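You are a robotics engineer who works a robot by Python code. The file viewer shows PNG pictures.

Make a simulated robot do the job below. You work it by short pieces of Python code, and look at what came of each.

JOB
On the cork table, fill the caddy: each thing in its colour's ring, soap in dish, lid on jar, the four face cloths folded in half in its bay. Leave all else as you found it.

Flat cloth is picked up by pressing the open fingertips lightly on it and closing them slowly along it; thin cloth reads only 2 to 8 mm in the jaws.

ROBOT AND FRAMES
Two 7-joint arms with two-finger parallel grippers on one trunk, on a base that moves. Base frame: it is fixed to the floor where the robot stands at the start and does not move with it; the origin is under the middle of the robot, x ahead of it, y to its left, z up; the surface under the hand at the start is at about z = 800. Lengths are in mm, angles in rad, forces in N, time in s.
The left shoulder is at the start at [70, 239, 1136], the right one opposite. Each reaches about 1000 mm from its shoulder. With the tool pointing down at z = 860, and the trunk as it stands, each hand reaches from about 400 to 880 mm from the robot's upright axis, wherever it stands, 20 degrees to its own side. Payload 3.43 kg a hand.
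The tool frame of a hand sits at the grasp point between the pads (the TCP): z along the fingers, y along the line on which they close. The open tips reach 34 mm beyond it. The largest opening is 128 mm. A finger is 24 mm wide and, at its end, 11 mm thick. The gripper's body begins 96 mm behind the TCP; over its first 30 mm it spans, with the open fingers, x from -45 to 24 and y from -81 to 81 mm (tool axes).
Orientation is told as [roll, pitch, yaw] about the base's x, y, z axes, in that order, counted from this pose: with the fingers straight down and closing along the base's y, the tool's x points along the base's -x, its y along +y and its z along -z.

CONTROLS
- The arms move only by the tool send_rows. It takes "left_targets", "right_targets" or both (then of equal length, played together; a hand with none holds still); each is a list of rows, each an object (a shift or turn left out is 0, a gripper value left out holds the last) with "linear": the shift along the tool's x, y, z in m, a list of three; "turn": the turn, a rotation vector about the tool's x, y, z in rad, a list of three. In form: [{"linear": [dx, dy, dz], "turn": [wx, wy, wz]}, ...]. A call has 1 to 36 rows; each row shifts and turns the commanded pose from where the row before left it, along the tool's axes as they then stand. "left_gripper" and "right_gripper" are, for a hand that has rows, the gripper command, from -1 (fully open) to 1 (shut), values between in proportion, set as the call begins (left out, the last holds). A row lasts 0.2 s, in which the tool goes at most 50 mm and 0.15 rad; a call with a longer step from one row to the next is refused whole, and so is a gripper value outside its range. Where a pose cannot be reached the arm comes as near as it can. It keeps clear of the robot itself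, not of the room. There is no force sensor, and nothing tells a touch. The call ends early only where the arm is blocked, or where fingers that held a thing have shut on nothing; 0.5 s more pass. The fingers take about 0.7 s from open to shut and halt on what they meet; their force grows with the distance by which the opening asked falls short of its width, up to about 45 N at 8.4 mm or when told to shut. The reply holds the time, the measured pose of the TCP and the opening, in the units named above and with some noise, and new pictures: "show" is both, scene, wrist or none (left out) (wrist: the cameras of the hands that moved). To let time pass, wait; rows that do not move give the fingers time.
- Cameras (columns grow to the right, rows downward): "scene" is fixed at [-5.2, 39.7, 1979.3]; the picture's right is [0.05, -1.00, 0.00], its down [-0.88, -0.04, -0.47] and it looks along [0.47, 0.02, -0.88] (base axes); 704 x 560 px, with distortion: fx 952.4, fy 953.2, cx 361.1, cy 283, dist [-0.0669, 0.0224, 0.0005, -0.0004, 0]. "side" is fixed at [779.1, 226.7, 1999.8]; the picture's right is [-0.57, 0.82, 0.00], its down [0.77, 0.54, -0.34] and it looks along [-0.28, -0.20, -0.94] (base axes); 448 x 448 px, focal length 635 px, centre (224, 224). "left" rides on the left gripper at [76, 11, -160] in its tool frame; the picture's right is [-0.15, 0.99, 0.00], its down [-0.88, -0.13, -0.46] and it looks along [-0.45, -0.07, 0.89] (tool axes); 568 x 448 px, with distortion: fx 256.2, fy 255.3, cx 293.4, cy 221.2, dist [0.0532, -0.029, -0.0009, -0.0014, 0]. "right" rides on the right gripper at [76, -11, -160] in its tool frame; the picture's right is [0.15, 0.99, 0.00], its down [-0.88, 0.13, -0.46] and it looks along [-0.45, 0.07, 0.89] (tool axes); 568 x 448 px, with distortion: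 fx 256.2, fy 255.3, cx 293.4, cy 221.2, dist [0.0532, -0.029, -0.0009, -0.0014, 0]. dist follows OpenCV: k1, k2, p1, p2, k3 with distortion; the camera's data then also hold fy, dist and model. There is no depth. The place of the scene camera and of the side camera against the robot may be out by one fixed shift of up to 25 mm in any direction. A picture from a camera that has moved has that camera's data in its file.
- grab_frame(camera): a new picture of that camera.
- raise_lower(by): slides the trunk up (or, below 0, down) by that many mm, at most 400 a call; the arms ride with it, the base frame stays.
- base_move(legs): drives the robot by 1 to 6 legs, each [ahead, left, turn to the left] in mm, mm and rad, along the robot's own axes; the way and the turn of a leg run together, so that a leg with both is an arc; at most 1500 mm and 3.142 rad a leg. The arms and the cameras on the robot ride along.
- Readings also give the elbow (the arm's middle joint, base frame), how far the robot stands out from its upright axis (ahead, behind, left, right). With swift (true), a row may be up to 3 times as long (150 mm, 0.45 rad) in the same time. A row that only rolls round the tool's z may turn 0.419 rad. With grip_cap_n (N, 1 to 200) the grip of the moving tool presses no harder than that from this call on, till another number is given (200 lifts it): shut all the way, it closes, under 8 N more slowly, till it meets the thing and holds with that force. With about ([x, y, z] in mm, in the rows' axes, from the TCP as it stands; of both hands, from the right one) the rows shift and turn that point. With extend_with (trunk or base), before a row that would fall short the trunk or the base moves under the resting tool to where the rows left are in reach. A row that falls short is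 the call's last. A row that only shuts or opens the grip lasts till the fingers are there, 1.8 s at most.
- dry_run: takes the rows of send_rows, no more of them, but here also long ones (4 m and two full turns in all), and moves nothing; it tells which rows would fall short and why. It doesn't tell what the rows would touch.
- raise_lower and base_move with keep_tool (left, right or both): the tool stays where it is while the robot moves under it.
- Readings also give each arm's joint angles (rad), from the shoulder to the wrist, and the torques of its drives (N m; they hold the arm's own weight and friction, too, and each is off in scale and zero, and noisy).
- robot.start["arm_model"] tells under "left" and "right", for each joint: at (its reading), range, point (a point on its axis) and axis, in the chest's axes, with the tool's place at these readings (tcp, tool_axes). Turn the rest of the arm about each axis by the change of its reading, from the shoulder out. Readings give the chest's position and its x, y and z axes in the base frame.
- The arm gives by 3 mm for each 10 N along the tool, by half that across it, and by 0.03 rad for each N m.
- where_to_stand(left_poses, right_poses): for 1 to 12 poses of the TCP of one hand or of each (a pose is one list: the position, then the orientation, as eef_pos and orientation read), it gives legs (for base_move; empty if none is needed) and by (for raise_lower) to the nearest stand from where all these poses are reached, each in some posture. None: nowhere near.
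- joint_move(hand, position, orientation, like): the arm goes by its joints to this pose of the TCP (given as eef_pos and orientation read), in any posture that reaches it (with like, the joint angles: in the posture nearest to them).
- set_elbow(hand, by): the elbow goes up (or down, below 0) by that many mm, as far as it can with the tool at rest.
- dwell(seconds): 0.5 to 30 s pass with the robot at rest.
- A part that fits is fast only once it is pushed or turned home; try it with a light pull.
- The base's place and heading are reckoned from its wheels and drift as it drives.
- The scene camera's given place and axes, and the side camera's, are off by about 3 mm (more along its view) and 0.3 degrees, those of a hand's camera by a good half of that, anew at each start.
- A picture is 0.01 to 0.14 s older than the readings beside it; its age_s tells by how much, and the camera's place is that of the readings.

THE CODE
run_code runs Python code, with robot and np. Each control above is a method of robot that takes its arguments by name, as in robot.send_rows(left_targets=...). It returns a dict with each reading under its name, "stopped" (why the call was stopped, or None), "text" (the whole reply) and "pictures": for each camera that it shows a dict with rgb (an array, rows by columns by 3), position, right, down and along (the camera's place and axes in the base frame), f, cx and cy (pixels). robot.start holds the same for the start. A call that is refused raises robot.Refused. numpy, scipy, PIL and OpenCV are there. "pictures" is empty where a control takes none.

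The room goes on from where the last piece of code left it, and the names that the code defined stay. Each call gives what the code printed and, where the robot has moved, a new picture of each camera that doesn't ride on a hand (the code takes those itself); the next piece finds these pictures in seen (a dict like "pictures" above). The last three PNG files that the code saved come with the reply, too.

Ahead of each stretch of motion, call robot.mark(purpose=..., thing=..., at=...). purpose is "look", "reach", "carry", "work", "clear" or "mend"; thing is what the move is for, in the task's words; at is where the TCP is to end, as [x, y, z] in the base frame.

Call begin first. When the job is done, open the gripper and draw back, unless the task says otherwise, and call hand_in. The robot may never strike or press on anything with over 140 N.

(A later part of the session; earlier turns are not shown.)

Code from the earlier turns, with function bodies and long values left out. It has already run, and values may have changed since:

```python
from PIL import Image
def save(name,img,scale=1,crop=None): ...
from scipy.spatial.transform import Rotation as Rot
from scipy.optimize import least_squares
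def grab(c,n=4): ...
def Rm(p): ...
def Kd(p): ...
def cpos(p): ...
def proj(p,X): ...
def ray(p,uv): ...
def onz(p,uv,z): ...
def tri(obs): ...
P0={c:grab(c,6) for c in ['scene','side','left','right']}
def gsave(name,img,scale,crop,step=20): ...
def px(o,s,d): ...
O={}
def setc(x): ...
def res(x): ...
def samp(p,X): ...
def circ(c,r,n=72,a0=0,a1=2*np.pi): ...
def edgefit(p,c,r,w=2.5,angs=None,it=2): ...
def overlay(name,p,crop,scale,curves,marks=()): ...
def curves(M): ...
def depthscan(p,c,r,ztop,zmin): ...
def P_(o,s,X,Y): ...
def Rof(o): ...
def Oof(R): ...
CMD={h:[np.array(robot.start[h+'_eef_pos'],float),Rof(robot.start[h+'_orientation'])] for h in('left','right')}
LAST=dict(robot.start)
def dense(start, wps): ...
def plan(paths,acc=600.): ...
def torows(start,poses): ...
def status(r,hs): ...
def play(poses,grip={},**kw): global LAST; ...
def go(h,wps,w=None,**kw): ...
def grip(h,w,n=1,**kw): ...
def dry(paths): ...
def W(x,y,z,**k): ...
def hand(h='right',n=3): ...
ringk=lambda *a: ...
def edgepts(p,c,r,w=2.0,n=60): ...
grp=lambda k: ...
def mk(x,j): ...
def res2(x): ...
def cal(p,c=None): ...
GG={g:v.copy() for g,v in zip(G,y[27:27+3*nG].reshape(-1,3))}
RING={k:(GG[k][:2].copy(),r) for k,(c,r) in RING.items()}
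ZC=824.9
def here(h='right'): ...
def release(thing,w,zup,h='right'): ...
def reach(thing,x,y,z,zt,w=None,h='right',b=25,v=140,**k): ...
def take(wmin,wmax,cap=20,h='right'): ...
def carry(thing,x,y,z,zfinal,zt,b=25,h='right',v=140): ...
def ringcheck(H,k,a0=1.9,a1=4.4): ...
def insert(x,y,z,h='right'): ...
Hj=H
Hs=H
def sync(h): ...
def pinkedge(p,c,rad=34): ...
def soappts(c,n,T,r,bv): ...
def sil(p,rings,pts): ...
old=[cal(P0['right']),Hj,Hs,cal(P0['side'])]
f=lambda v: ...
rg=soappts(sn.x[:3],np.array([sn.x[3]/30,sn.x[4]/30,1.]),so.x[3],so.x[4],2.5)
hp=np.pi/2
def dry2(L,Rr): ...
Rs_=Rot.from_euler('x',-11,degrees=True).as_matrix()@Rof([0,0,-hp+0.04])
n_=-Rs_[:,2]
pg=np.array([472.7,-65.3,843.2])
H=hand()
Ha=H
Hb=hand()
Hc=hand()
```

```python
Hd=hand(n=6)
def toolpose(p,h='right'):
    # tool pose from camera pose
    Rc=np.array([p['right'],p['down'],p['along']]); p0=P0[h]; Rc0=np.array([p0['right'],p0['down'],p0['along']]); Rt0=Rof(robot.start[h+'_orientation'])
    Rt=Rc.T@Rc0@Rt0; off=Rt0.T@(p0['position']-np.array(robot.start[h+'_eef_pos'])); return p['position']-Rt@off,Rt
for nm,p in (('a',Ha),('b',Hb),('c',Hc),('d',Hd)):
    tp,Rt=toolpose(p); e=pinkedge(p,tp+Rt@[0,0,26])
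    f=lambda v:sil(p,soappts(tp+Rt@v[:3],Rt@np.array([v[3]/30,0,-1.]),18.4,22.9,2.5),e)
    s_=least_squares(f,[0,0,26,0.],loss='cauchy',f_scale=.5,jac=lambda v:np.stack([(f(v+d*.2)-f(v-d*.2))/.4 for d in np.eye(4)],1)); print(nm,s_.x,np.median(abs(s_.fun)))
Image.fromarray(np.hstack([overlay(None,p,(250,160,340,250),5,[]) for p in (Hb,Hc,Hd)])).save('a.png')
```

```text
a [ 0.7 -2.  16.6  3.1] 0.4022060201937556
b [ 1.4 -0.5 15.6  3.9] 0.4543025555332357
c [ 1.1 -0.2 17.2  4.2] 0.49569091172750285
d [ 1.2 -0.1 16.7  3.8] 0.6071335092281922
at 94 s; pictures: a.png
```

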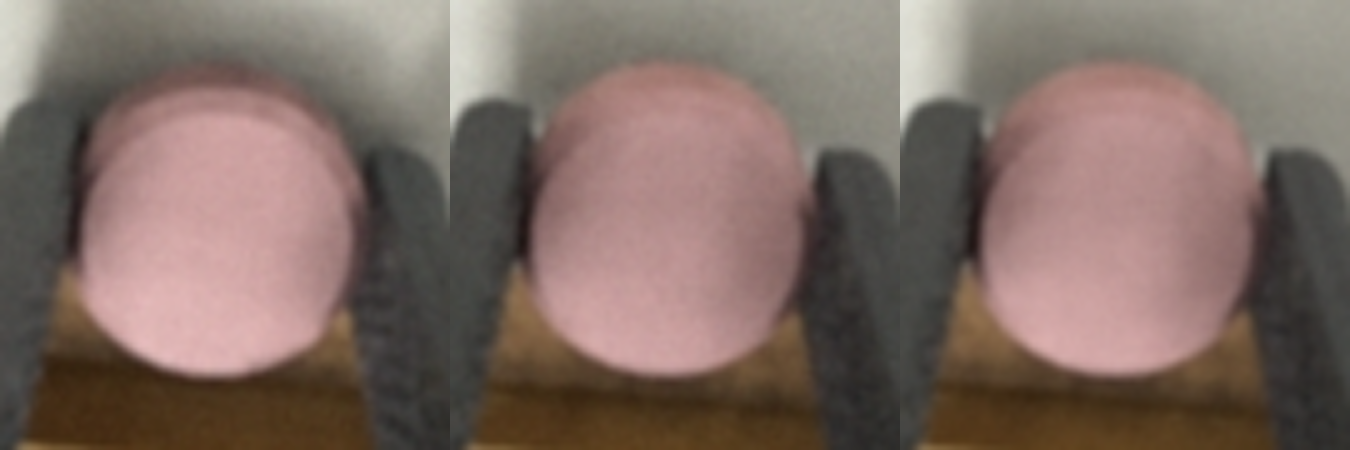

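```python
robot.mark(purpose='carry',thing='soap',at=[399.0,-237.5,874])
go('right',[W(455,-66,884,b=20,v=140),W(372,-100,884,b=45,v=160),W(372,-212,884,b=30,v=160),W(399.0,-237.5,880,v=110)],)
H=hand()
b=edgefit(H,(398.7,-239.3,838.5),29.7,1.5,np.r_[np.linspace(.7,2.4,25)]); print(b)
tp,Rt=toolpose(H)
overlay('a',H,(210,120,380,290),7,[circ((398.7,-239.3,838.5),29.7),circ((398.7,-239.3,838.5),26.3)]+soappts(tp+Rt@[-2,0,25],-Rt[:,2],18.4,22.5,2.5)[::2])
```

```text
right t 96.1 pos [373.5, -164.2, 884.0] err [-25.5  73.3   4. ] ori [-0.003, 0.003, -1.529] w 44.5 stopped None
(array([ 399.1, -244.5,  838.5]), np.float64(33.494748378886705), np.float64(0.11135205220203659), 25)
at 96 s; pictures: scene, side, a.png
```

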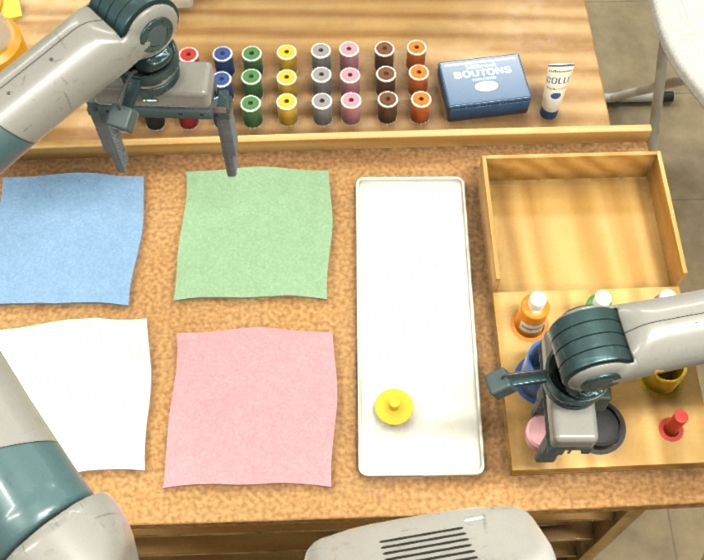

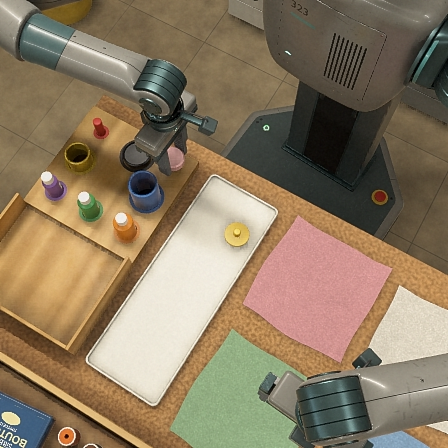

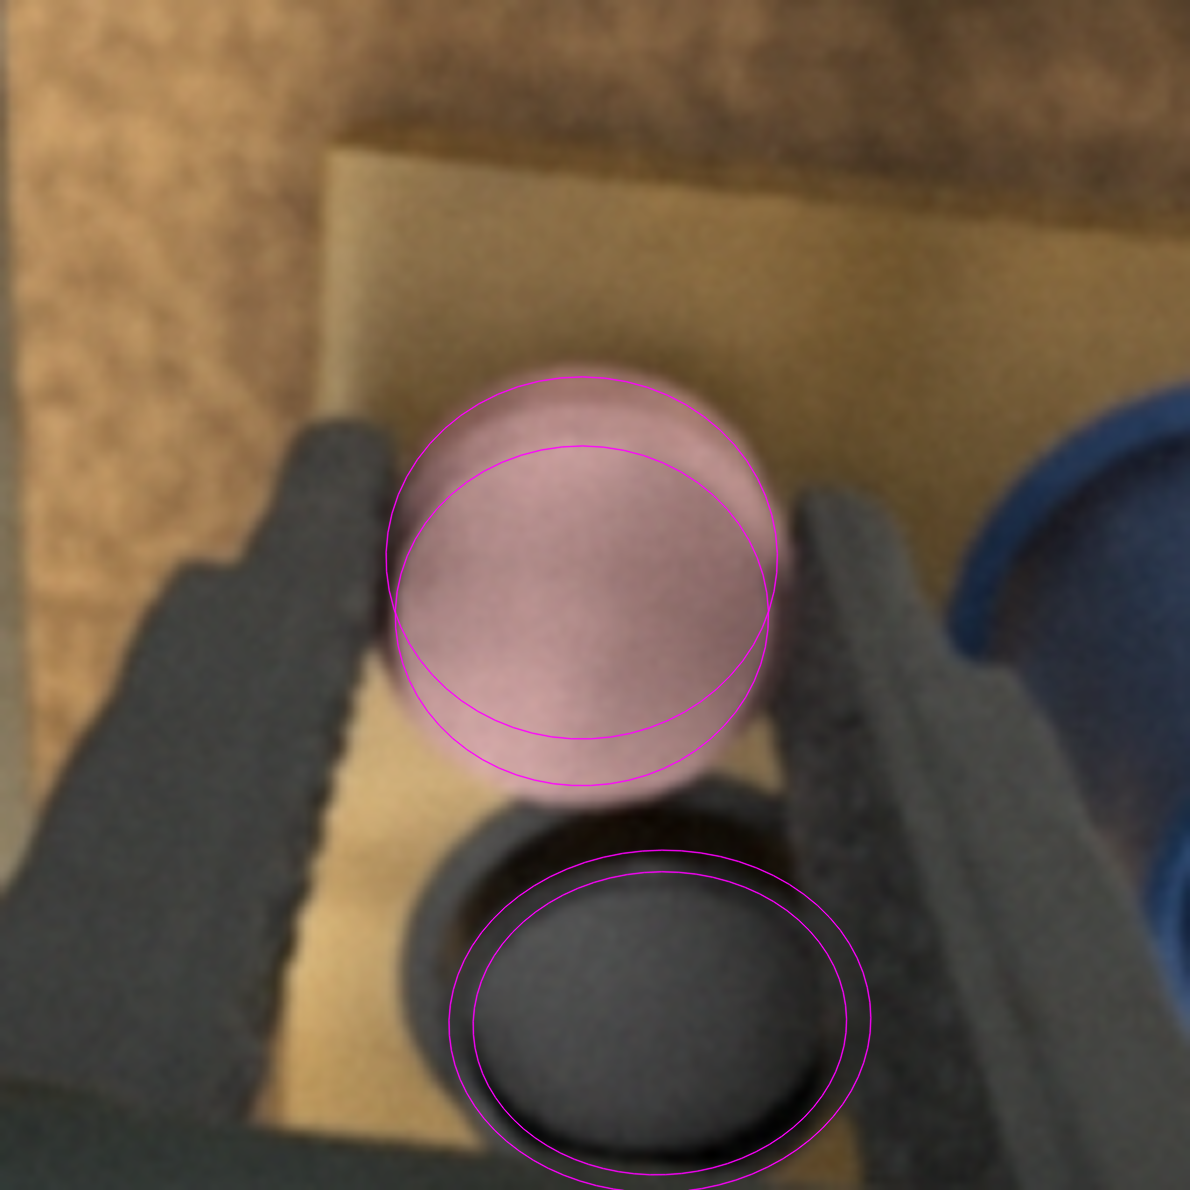

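```python
print(LAST['text']); print(list(LAST))
```

```text
t: 96.1
left_eef_pos: [658.1, 306.9, 1025.3]
left_orientation: [-0.002, 0.002, 0.0]
left_width: 128.0
left_joint angles: [1.801, 0.77, -1.597, 1.531, 1.73, -1.709, 0.768]
left_joint torques: [24.09, -3.01, 9.93, 1.09, 0.04, 0.0, 0.04]
left_elbow: [392.0, 514.0, 1213.0]
right_eef_pos: [373.5, -164.2, 884.0]
right_orientation: [-0.003, 0.003, -1.529]
right_width: 44.5
right_joint angles: [1.6, 0.73, -1.67, 2.52, -1.625, 1.501, 0.178]
right_joint torques: [21.58, -1.55, 7.56, 1.51, -0.46, 0.03, -0.05]
right_elbow: [411.0, -501.0, 1145.0]
right hand out of reach, approached as far as the arm can: row 7 (row 7: joint 4 at its end (1 is at the shoulder); short by 22.0 mm and 0.0 rad)
right joints allow a turn about the tool's z of: [2.793, -3.142]
trunk travel left (down, up): [-616.0, 324.0]
robot x, y, heading: [3.0, 2.4, -0.001]
stands out: [710.0, 300.0, 590.0, 570.0]
chest position: [4.9, 0.6, 1138.0]
chest axes: [[1.0, 0.0002, -0.0043], [-0.0002, 1.0, -0.0006], [0.0043, 0.0006, 1.0]]
['stopped', 'text', 't', 'left_eef_pos', 'left_orientation', 'left_width', 'left_joint angles', 'left_joint torques', 'left_elbow', 'right_eef_pos', 'right_orientation', 'right_width', 'right_joint angles', 'right_joint torques', 'right_elbow', 'right hand out of reach, approached as far as the arm can', "right joints allow a turn about the tool's z of", 'trunk travel left (down, up)', 'robot x, y, heading', 'stands out', 'chest position', 'chest axes', 'pictures']
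at 96 s; pictures: none, as the robot has not moved
```

```python
def play(poses,grip={},**kw):
    global LAST
    hs=list(poses); N=len(poses[hs[0]])
    for a in range(0,N,36):
        args=dict(kw)
        for h in hs:
            args[h+'_targets']=torows(CMD[h],poses[h][a:a+36])
            if h in grip: args[h+'_gripper']=float(np.clip(1-grip[h]/64,-1,1))
        r=robot.send_rows(**args); LAST=r
        for h in hs: CMD[h]=[poses[h][a:a+36][-1][0].copy(),poses[h][a:a+36][-1][1].copy()]
        if r['stopped'] or any('out of reach' in k for k in r):
            status(r,hs); print(r['text'])
            for h in hs: CMD[h]=[np.array(r[h+'_eef_pos'],float),Rof(r[h+'_orientation'])]
            raise RuntimeError('stopped')
    status(r,hs); return r
def dry(paths):
    po=plan(paths); args={}
    for h in po:
        ps=po[h]; k=int(np.ceil(len(ps)/36)); ps=ps[::-1][::k][::-1]; args[h+'_targets']=torows(CMD[h],ps)
    return robot.dry_run(**args)['text']
CMD['right']=[np.array(LAST['right_eef_pos']),Rof([0,0,-1.529])]
z_=robot.dry_run(right_targets=[dict(linear=[0,0,0])])['text']; print(z_)
wp=[W(384,-195,896,b=15,v=120),W(399.0,-238.0,892,b=8,v=120),W(399.0,-238.0,880,v=80)]
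d_=dry({'right':wp}); print(d_)
if 'every row' in z_ and 'every row' in d_:
    go('right',wp)
    H=hand(); tp,Rt=toolpose(H)
    overlay('a',H,(210,120,380,290),7,[circ((398.7,-239.3,838.5),29.7),circ((398.7,-239.3,838.5),26.3)]+soappts(tp+Rt@[-1.5,0,25],-Rt[:,2],18.4,22.5,2.5)[::2])
```

```text
every row is in reach
every row is in reach
right t 97.6 pos [398.9, -238.4, 879.5] err [-0.1 -0.4 -0.5] ori [-0.005, -0.002, -1.529] w 44.5 stopped None
at 98 s; pictures: scene, side, a.png
```

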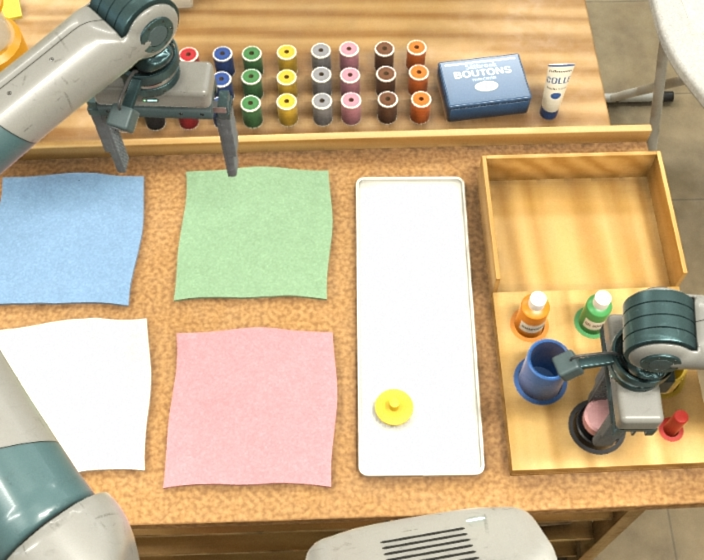

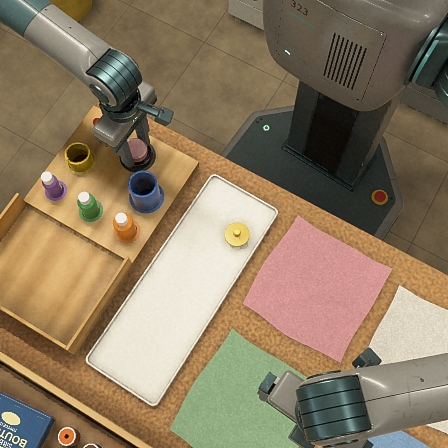

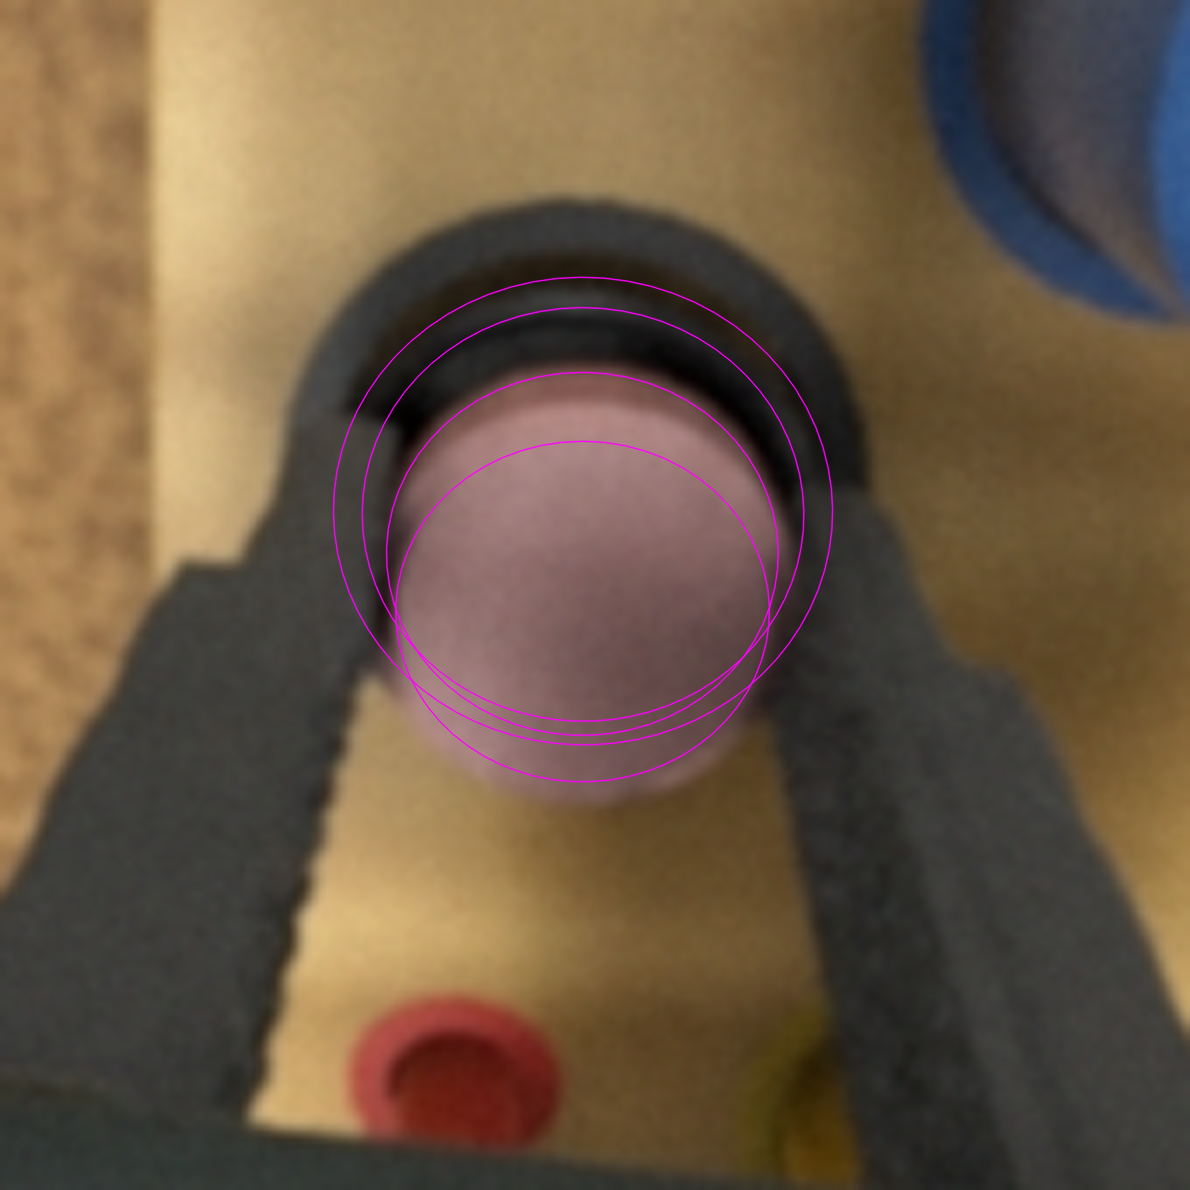

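```python
go('right',[W(399.0,-238.2,874.2,v=40)])
release('soap',53,950)
H=hand()
overlay('b',H,(210,120,380,290),4,[circ((398.7,-239.3,838.5),26.3),circ((398.7,-239.3,848),20.4)])
kn=tri([(Hs,P_((180,80),5,1078,372)),(Hj,P_((100,0),2,413,137)),(cal(P0['side']),O['side']['knob'])]); print(kn)
reach('jar lid',418.6,21.4,850.5,950)
H=hand(); b=edgefit(H,GG['lid'],24.6,1.5); print(b, edgefit(H,kn[0],6,1.5))
overlay('a',H,(180,80,420,300),5,[circ(b[0],24.6),circ(kn[0],6)])
```

```text
right t 98.2 pos [398.7, -238.5, 874.3] err [-0.3 -0.3  0.1] ori [-0.005, -0.002, -1.529] w 44.5 stopped None
right t 98.7 pos [398.7, -238.4, 873.9] err [-0.3 -0.2 -0.3] ori [-0.005, -0.002, -1.529] w 53.4 stopped None
(array([418.7,  21.4, 829.3]), [array([-0.2, -0.1]), array([0.2, 0.3]), array([ 0. , -0.1])])
right t 101.9 pos [418.4, 21.9, 850.3] err [-0.2  0.5 -0.2] ori [-0.004, -0.002, -1.529] w 53.4 stopped None
(array([417.8,  19.8, 814.1]), np.float64(24.609397355696846), np.float64(0.07298623990396358), 72) (array([417.8,  20.2, 829.3]), np.float64(5.447797813166183), np.float64(0.1572996051851523), 72)
at 102 s; pictures: scene, side, b.png, a.png
```

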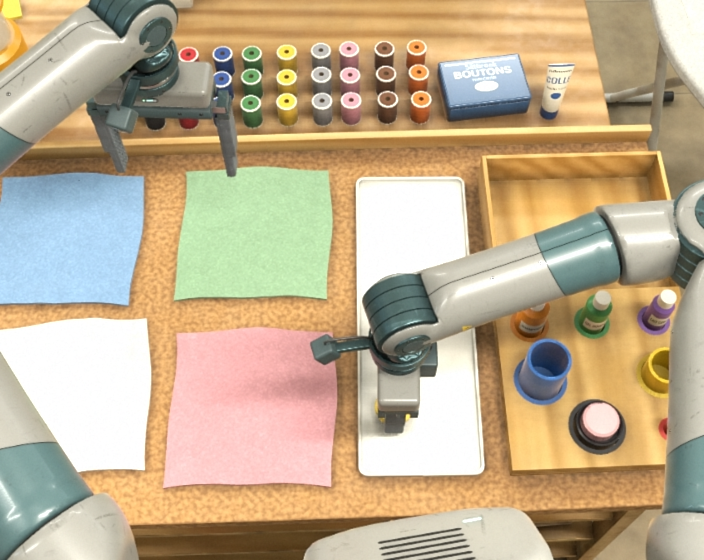

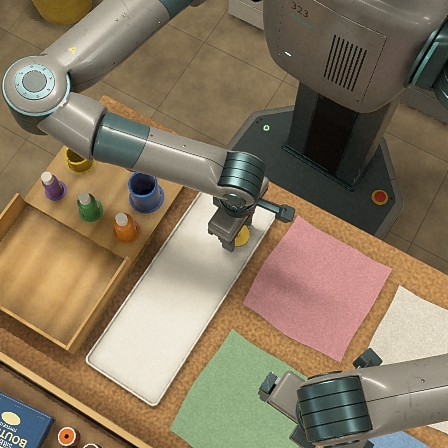

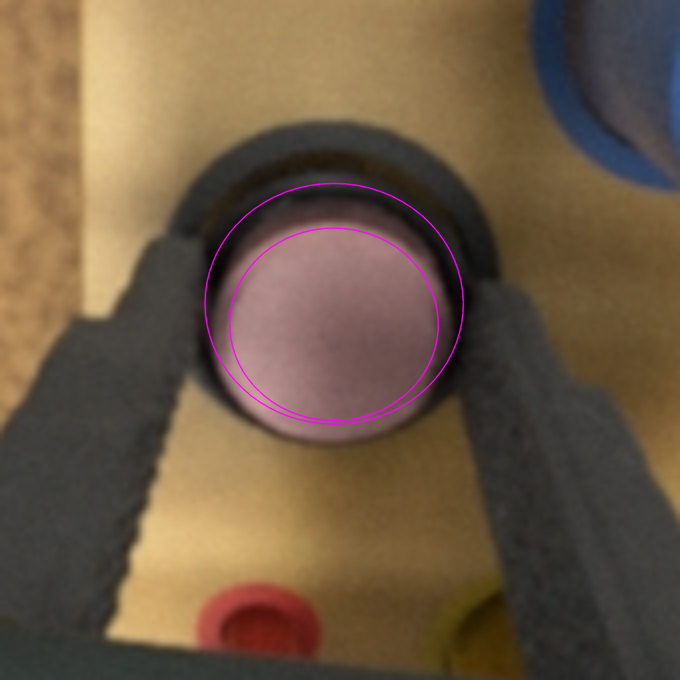

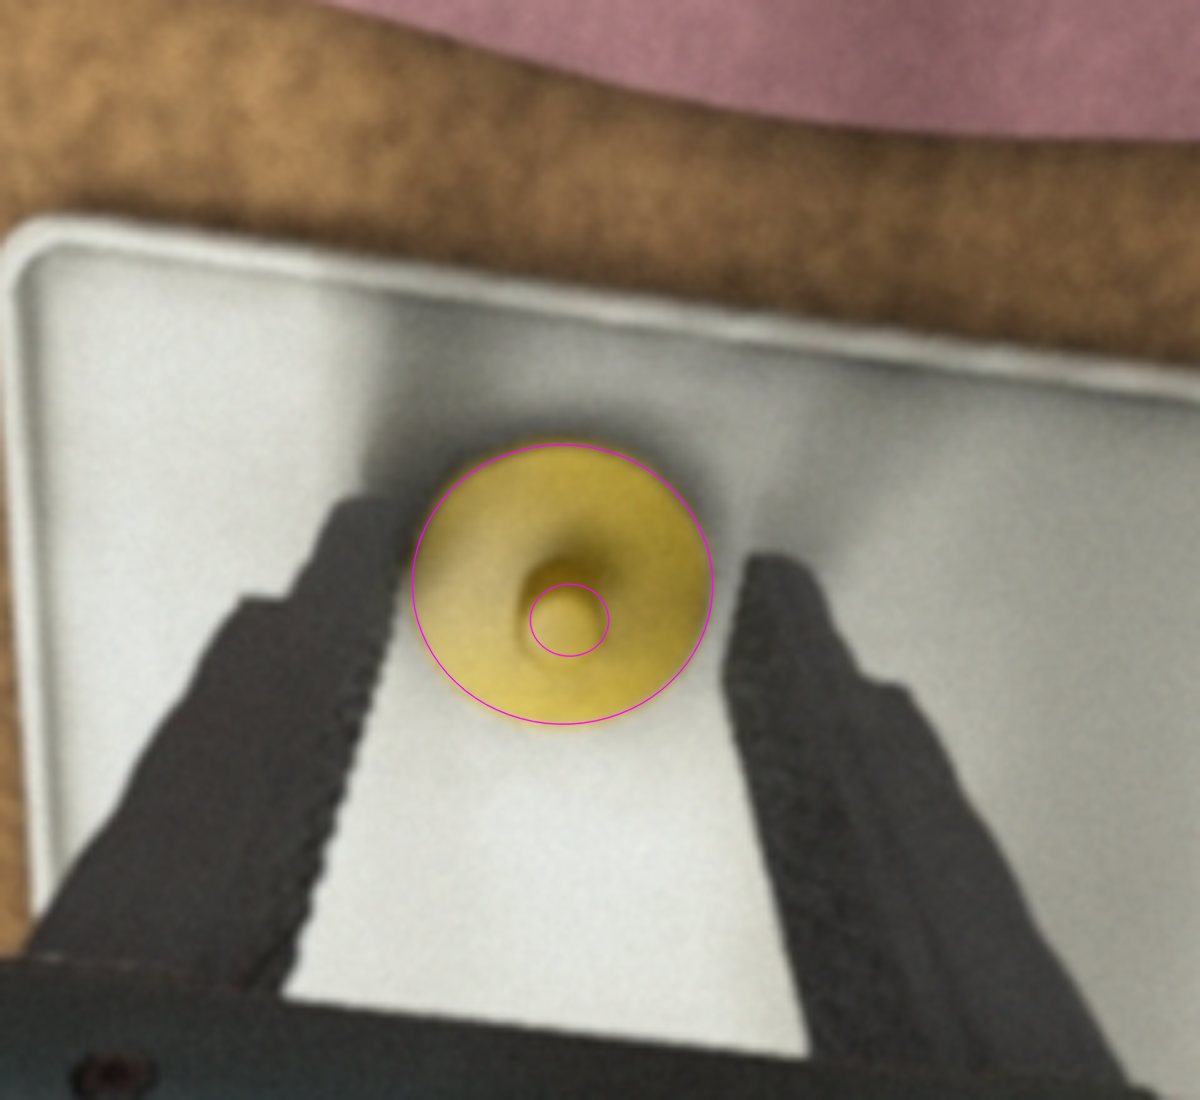

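```python
Hl=H
def multi(ps,c,r,w=2.0):
    Es=[edgepts(p,c,r,w) for p in ps]
    def f(v):
        out=[]
        for p,e in zip(ps,Es):
            Y=onz(p,e,v[2]); out.append(np.linalg.norm(Y[:,:2]-v[:2],axis=1)-v[3])
        return np.concatenate(out)
    s=least_squares(f,[*c,r],loss='cauchy',f_scale=.3); return s.x,np.median(abs(s.fun))
print(multi([Hj,Hs,Hl,old[0]],(418.3,21,814.5),24.6))
print(multi([Hj,Hs,old[0]],(418.3,21,814.5),24.6))
print(multi([Hj,Hs,Hl],(418.3,21,830),6,1.2))
for p in (Hj,Hs,Hl,old[0]): print(p['position'],edgefit(p,(418.3,21,814.1),24.6,1.5)[:2])
gsave('a',Hl['rgb'],10,(240,150,350,240),10)
S=cal(grab('scene',4));D=cal(grab('side',4))
print('jar',edgefit(D,(473.5,-328.3,858.8),20.7,1.5),edgefit(D,(473.5,-328.3,858.8),24.6,1.5))
```

```text
(array([418.3,  20.5, 815.7,  24.6]), np.float64(0.20893347066523127))
(array([418.4,  20.8, 815. ,  24.7]), np.float64(0.1211682322699339))
(array([418.6,  20.8, 830.6,   6. ]), np.float64(0.2896880927618546))
[ 432.    14.5 1022. ] (array([418.4,  20.9, 814.1]), np.float64(24.876637923869602))
[ 390.8  -52.7 1005.6] (array([418.4,  21.1, 814.1]), np.float64(24.883035910786305))
[ 404.5   97.  1009.2] (array([417.8,  19.7, 814.1]), np.float64(24.6241737292668))
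[ 422.3 -168.8 1163. ] (array([418.3,  21.2, 814.1]), np.float64(24.637547421163816))
jar (array([ 473.4, -327.9,  858.8]), np.float64(20.710177428056735), np.float64(0.30100972196837894), 72) (array([ 473.5, -328. ,  858.8]), np.float64(24.726073987689002), np.float64(0.30505151508691597), 72)
at 102 s; pictures: a.png
```

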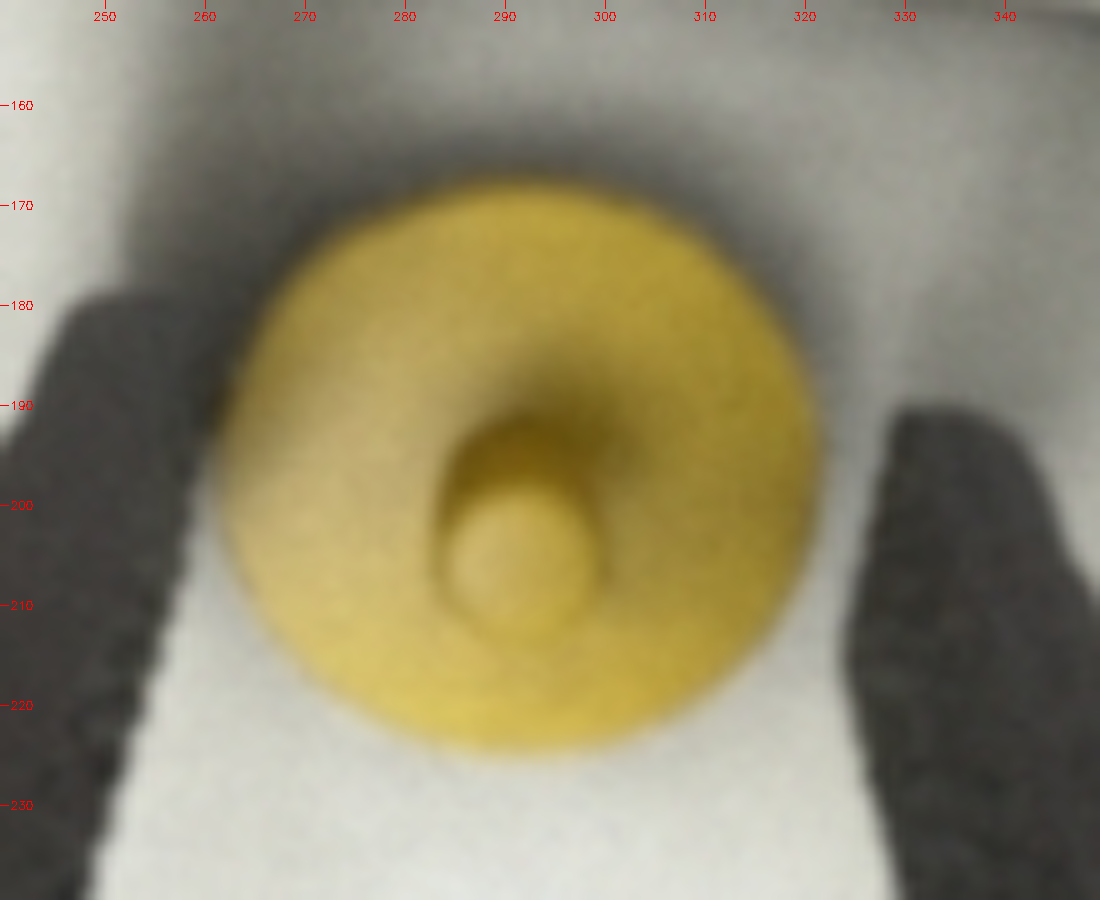

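```python
go('right',[W(418.4,20.4,853,v=40)])
take(9,15,cap=28)
Hb=hand(); print(edgefit(Hb,(418.3,20.5,815.3),24.6,1.5))
robot.mark(purpose='carry',thing='jar lid',at=[473.5,-328,900])
p=here()
wp=[W(p[0],p[1],962,b=30,v=170),W(473.6,-328.2,962,b=30),W(473.6,-328.2,913,v=110)]
print(dry({'right':wp}))
go('right',wp)
H=hand(); tp,Rt=toolpose(H); zl=tp[2]-(853-815.3)
b=edgefit(H,(473.5,-328,zl),24.6,2.5); print(b,ringcheck(H,'jar',0.5,2.6))
overlay('a',H,(210,120,380,270),7,[circ(b[0],24.6),circ((473.5,-328,858.8),24.5),circ((*RING['jar'][0],ZC),32.2)])
```

```text
right t 102.4 pos [418.4, 20.6, 852.1] err [ 0.   0.2 -0.9] ori [-0.004, 0.0, -1.531] w 53.4 stopped None
right t 104.7 pos [418.5, 20.5, 852.7] err [ 0.1  0.1 -0.3] ori [-0.007, 0.0, -1.531] w 12.5 stopped None
(array([418. ,  20. , 815.3]), np.float64(24.707707330790956), np.float64(0.19822329566560803), 72)
every row is in reach
right t 108.3 pos [472.6, -329.6, 912.3] err [-1.  -1.4 -0.7] ori [-0.002, 0.004, -1.531] w 12.5 stopped None
(array([ 472.9, -329.8,  874.6]), np.float64(24.68426538284181), np.float64(0.39512013724066364), 72) [ 472.8 -330. ]
at 108 s; pictures: scene, side, a.png
```

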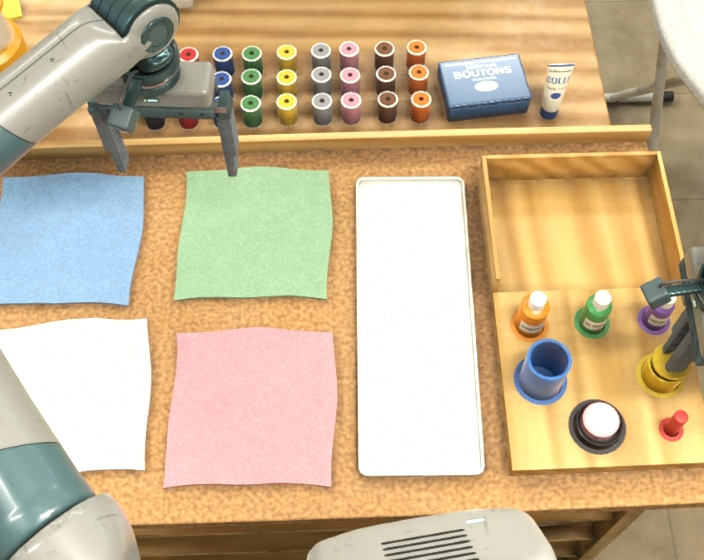

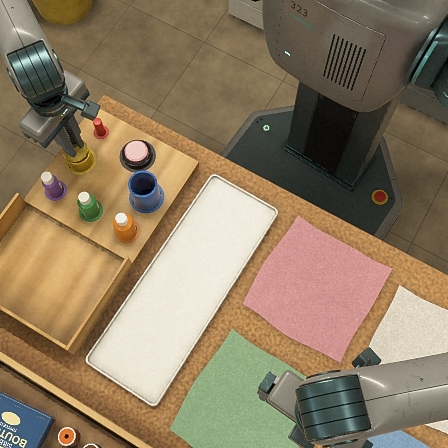

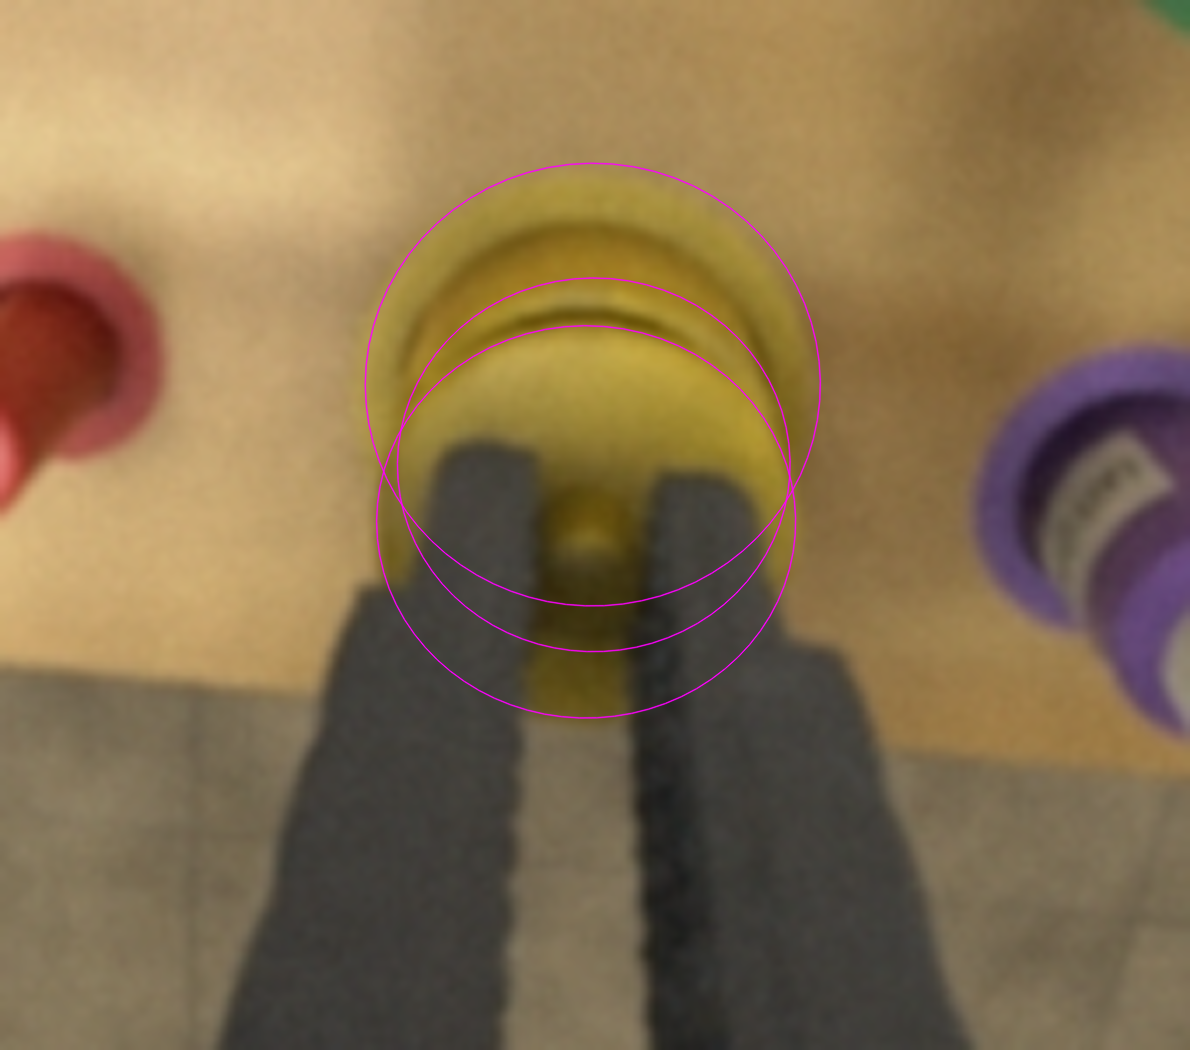

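```python
robot.mark(purpose='work',thing='lid on jar',at=[473.5,-328,897])
tq0=LAST['right_joint torques']
go('right',[W(473.6,-328.0,895.5,v=25)])
print(tq0,LAST['right_joint torques'])
H2=hand(); tp,Rt=toolpose(H2); print(tp)
i1=overlay(None,H,(230,130,360,250),5,[]); i2=overlay(None,H2,(230,130,360,250),5,[circ((472.8,-329.7,861),24.6)])
S=cal(grab('scene',4))
Image.fromarray(np.hstack([i1,i2])).save('a.png')
overlay('b',S,(625,330,704,405),10,[])
```

```text
right t 109.4 pos [472.4, -329.0, 901.5] err [-1.2 -1.   6. ] ori [0.0, 0.0, -1.531] w 12.5 stopped None
[18.04, -2.18, 9.81, 1.07, -0.6, -0.13, 0.01] [12.47, -2.28, 4.98, 1.61, -0.69, -0.59, -0.15]
[ 472.5 -329.4  901.4]
at 109 s; pictures: scene, side, a.png, b.png
```

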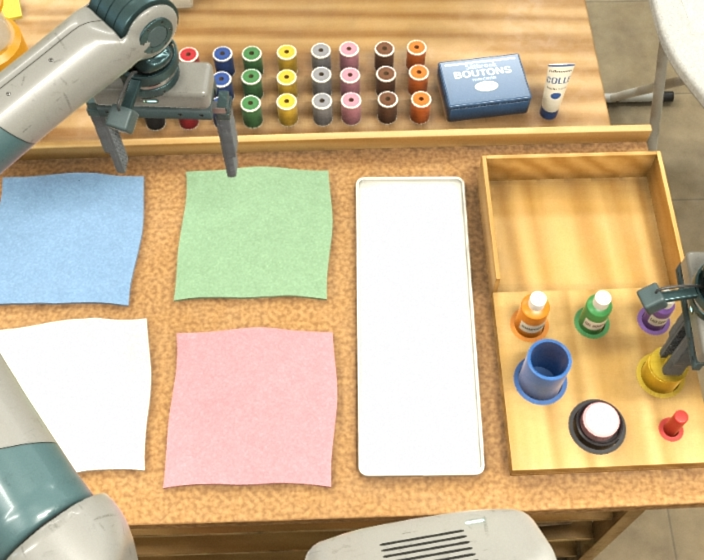

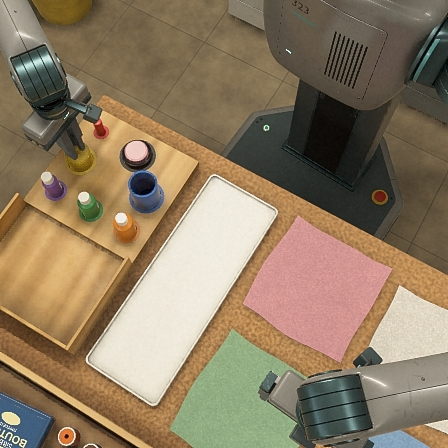

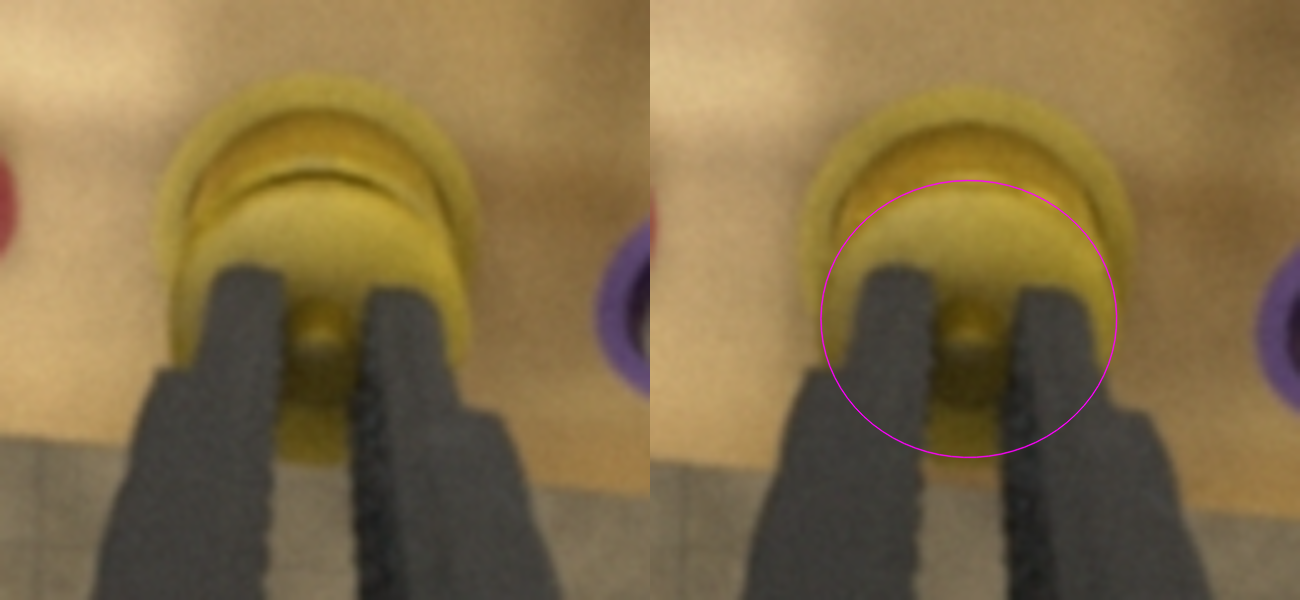

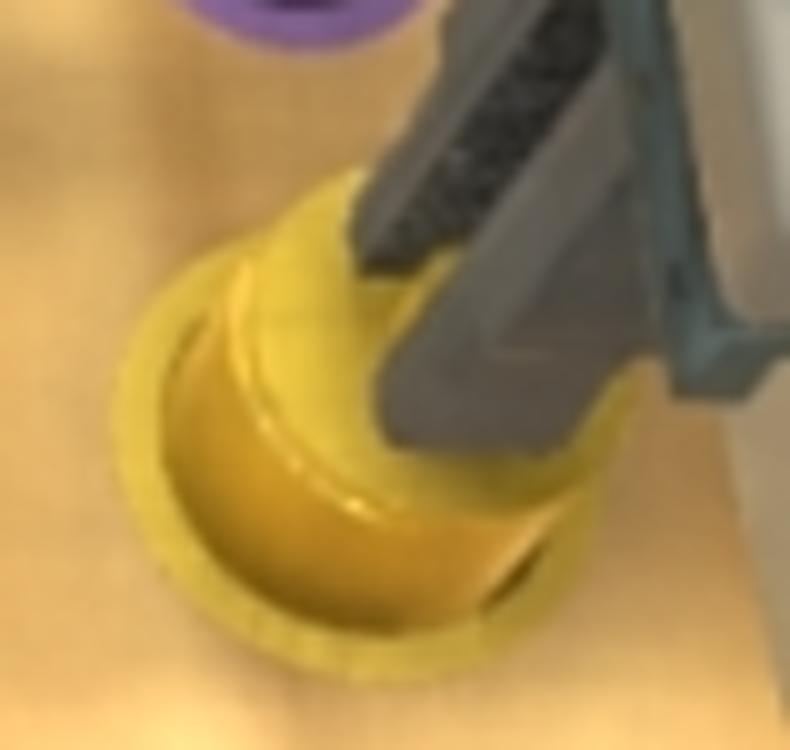

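```python
go('right',[W(473.6,-328.0,890,v=20)])
print(LAST['right_joint torques'])
H3=hand(); tp,Rt=toolpose(H3); print(tp)
S3=cal(grab('scene',6))
i1=overlay(None,H2,(230,130,360,250),5,[]); i2=overlay(None,H3,(230,130,360,250),5,[])
Image.fromarray(np.hstack([i1,i2])).save('a.png')
Image.fromarray(np.hstack([overlay(None,S,(635,340,695,400),10,[]),overlay(None,S3,(635,340,695,400),10,[])])).save('b.png')
```

```text
right t 110.0 pos [472.6, -328.7, 898.7] err [-1.  -0.7  8.7] ori [0.0, 0.002, -1.531] w 12.5 stopped None
[10.21, -3.35, 3.05, 0.48, -1.02, -0.77, -0.07]
[ 472.8 -329.1  898.6]
at 110 s; pictures: scene, side, a.png, b.png
```

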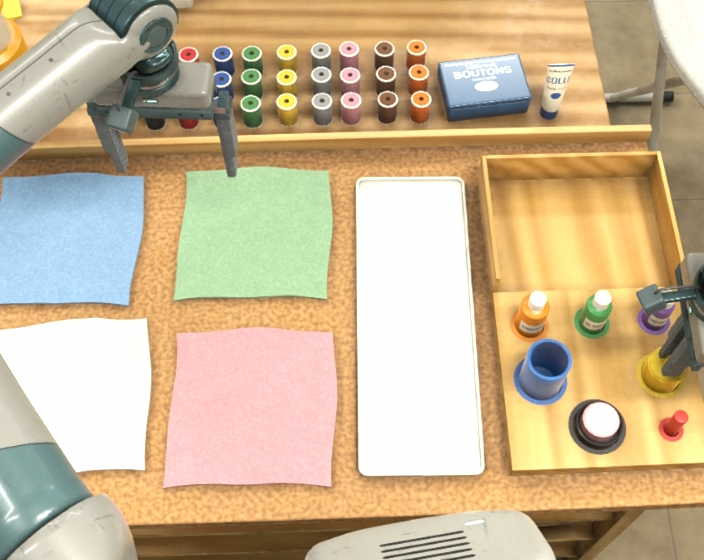

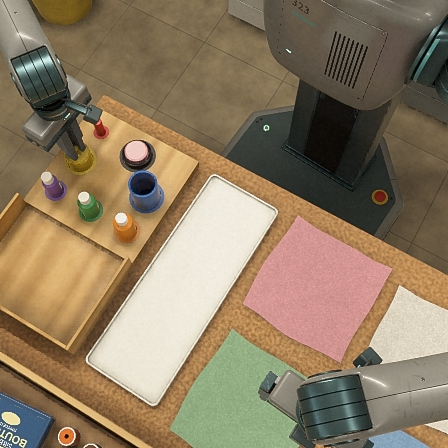

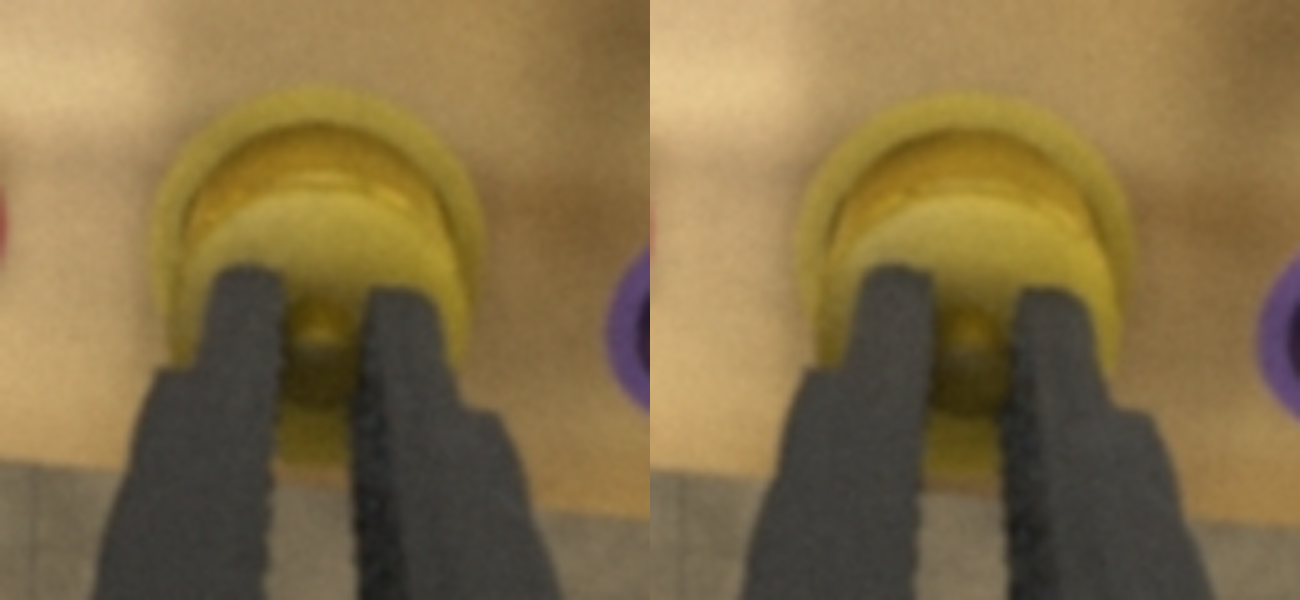

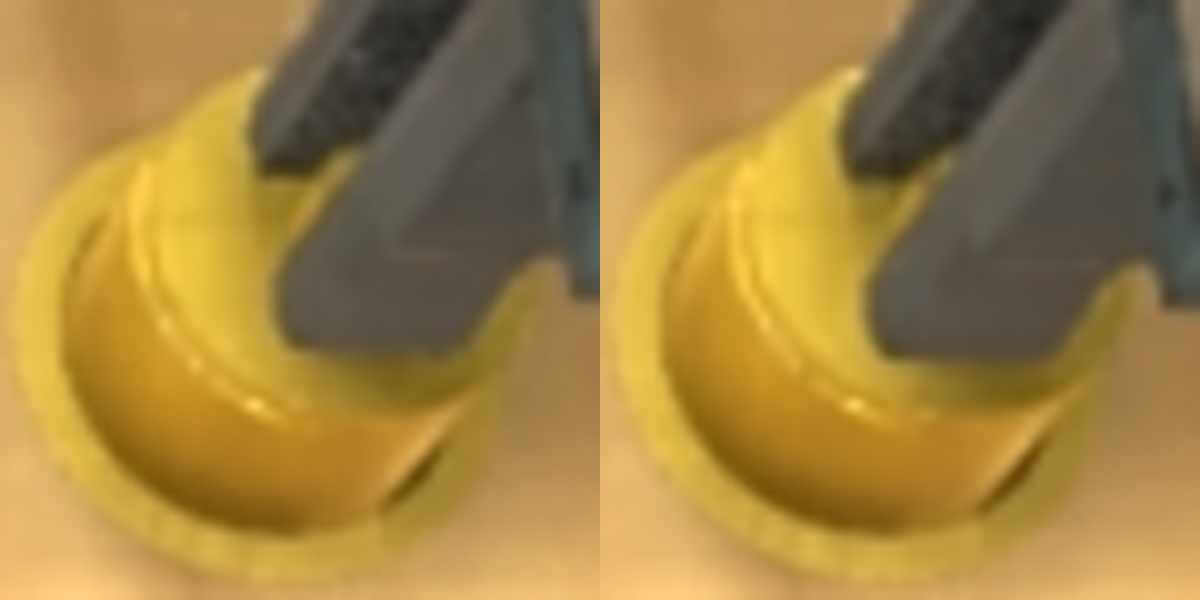

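```python
go('right',[W(473.6,-328.0,906,v=30)])
print(LAST['right_joint torques'])
H4=hand(); tp,Rt=toolpose(H4); print(tp)
S4=cal(grab('scene',6))
Image.fromarray(np.hstack([overlay(None,p,(240,135,350,245),4,[]) for p in (H,H3,H4)])).save('a.png')
Image.fromarray(np.hstack([overlay(None,S3,(635,340,695,400),10,[]),overlay(None,S4,(635,340,695,400),10,[])])).save('b.png')
```

```text
right t 111.1 pos [472.7, -329.0, 904.9] err [-0.9 -1.  -1.1] ori [-0.002, 0.003, -1.531] w 12.5 stopped None
[19.26, -2.48, 9.63, 0.91, -0.49, 0.05, -0.09]
[ 472.7 -329.3  904.9]
at 111 s; pictures: scene, side, a.png, b.png
```

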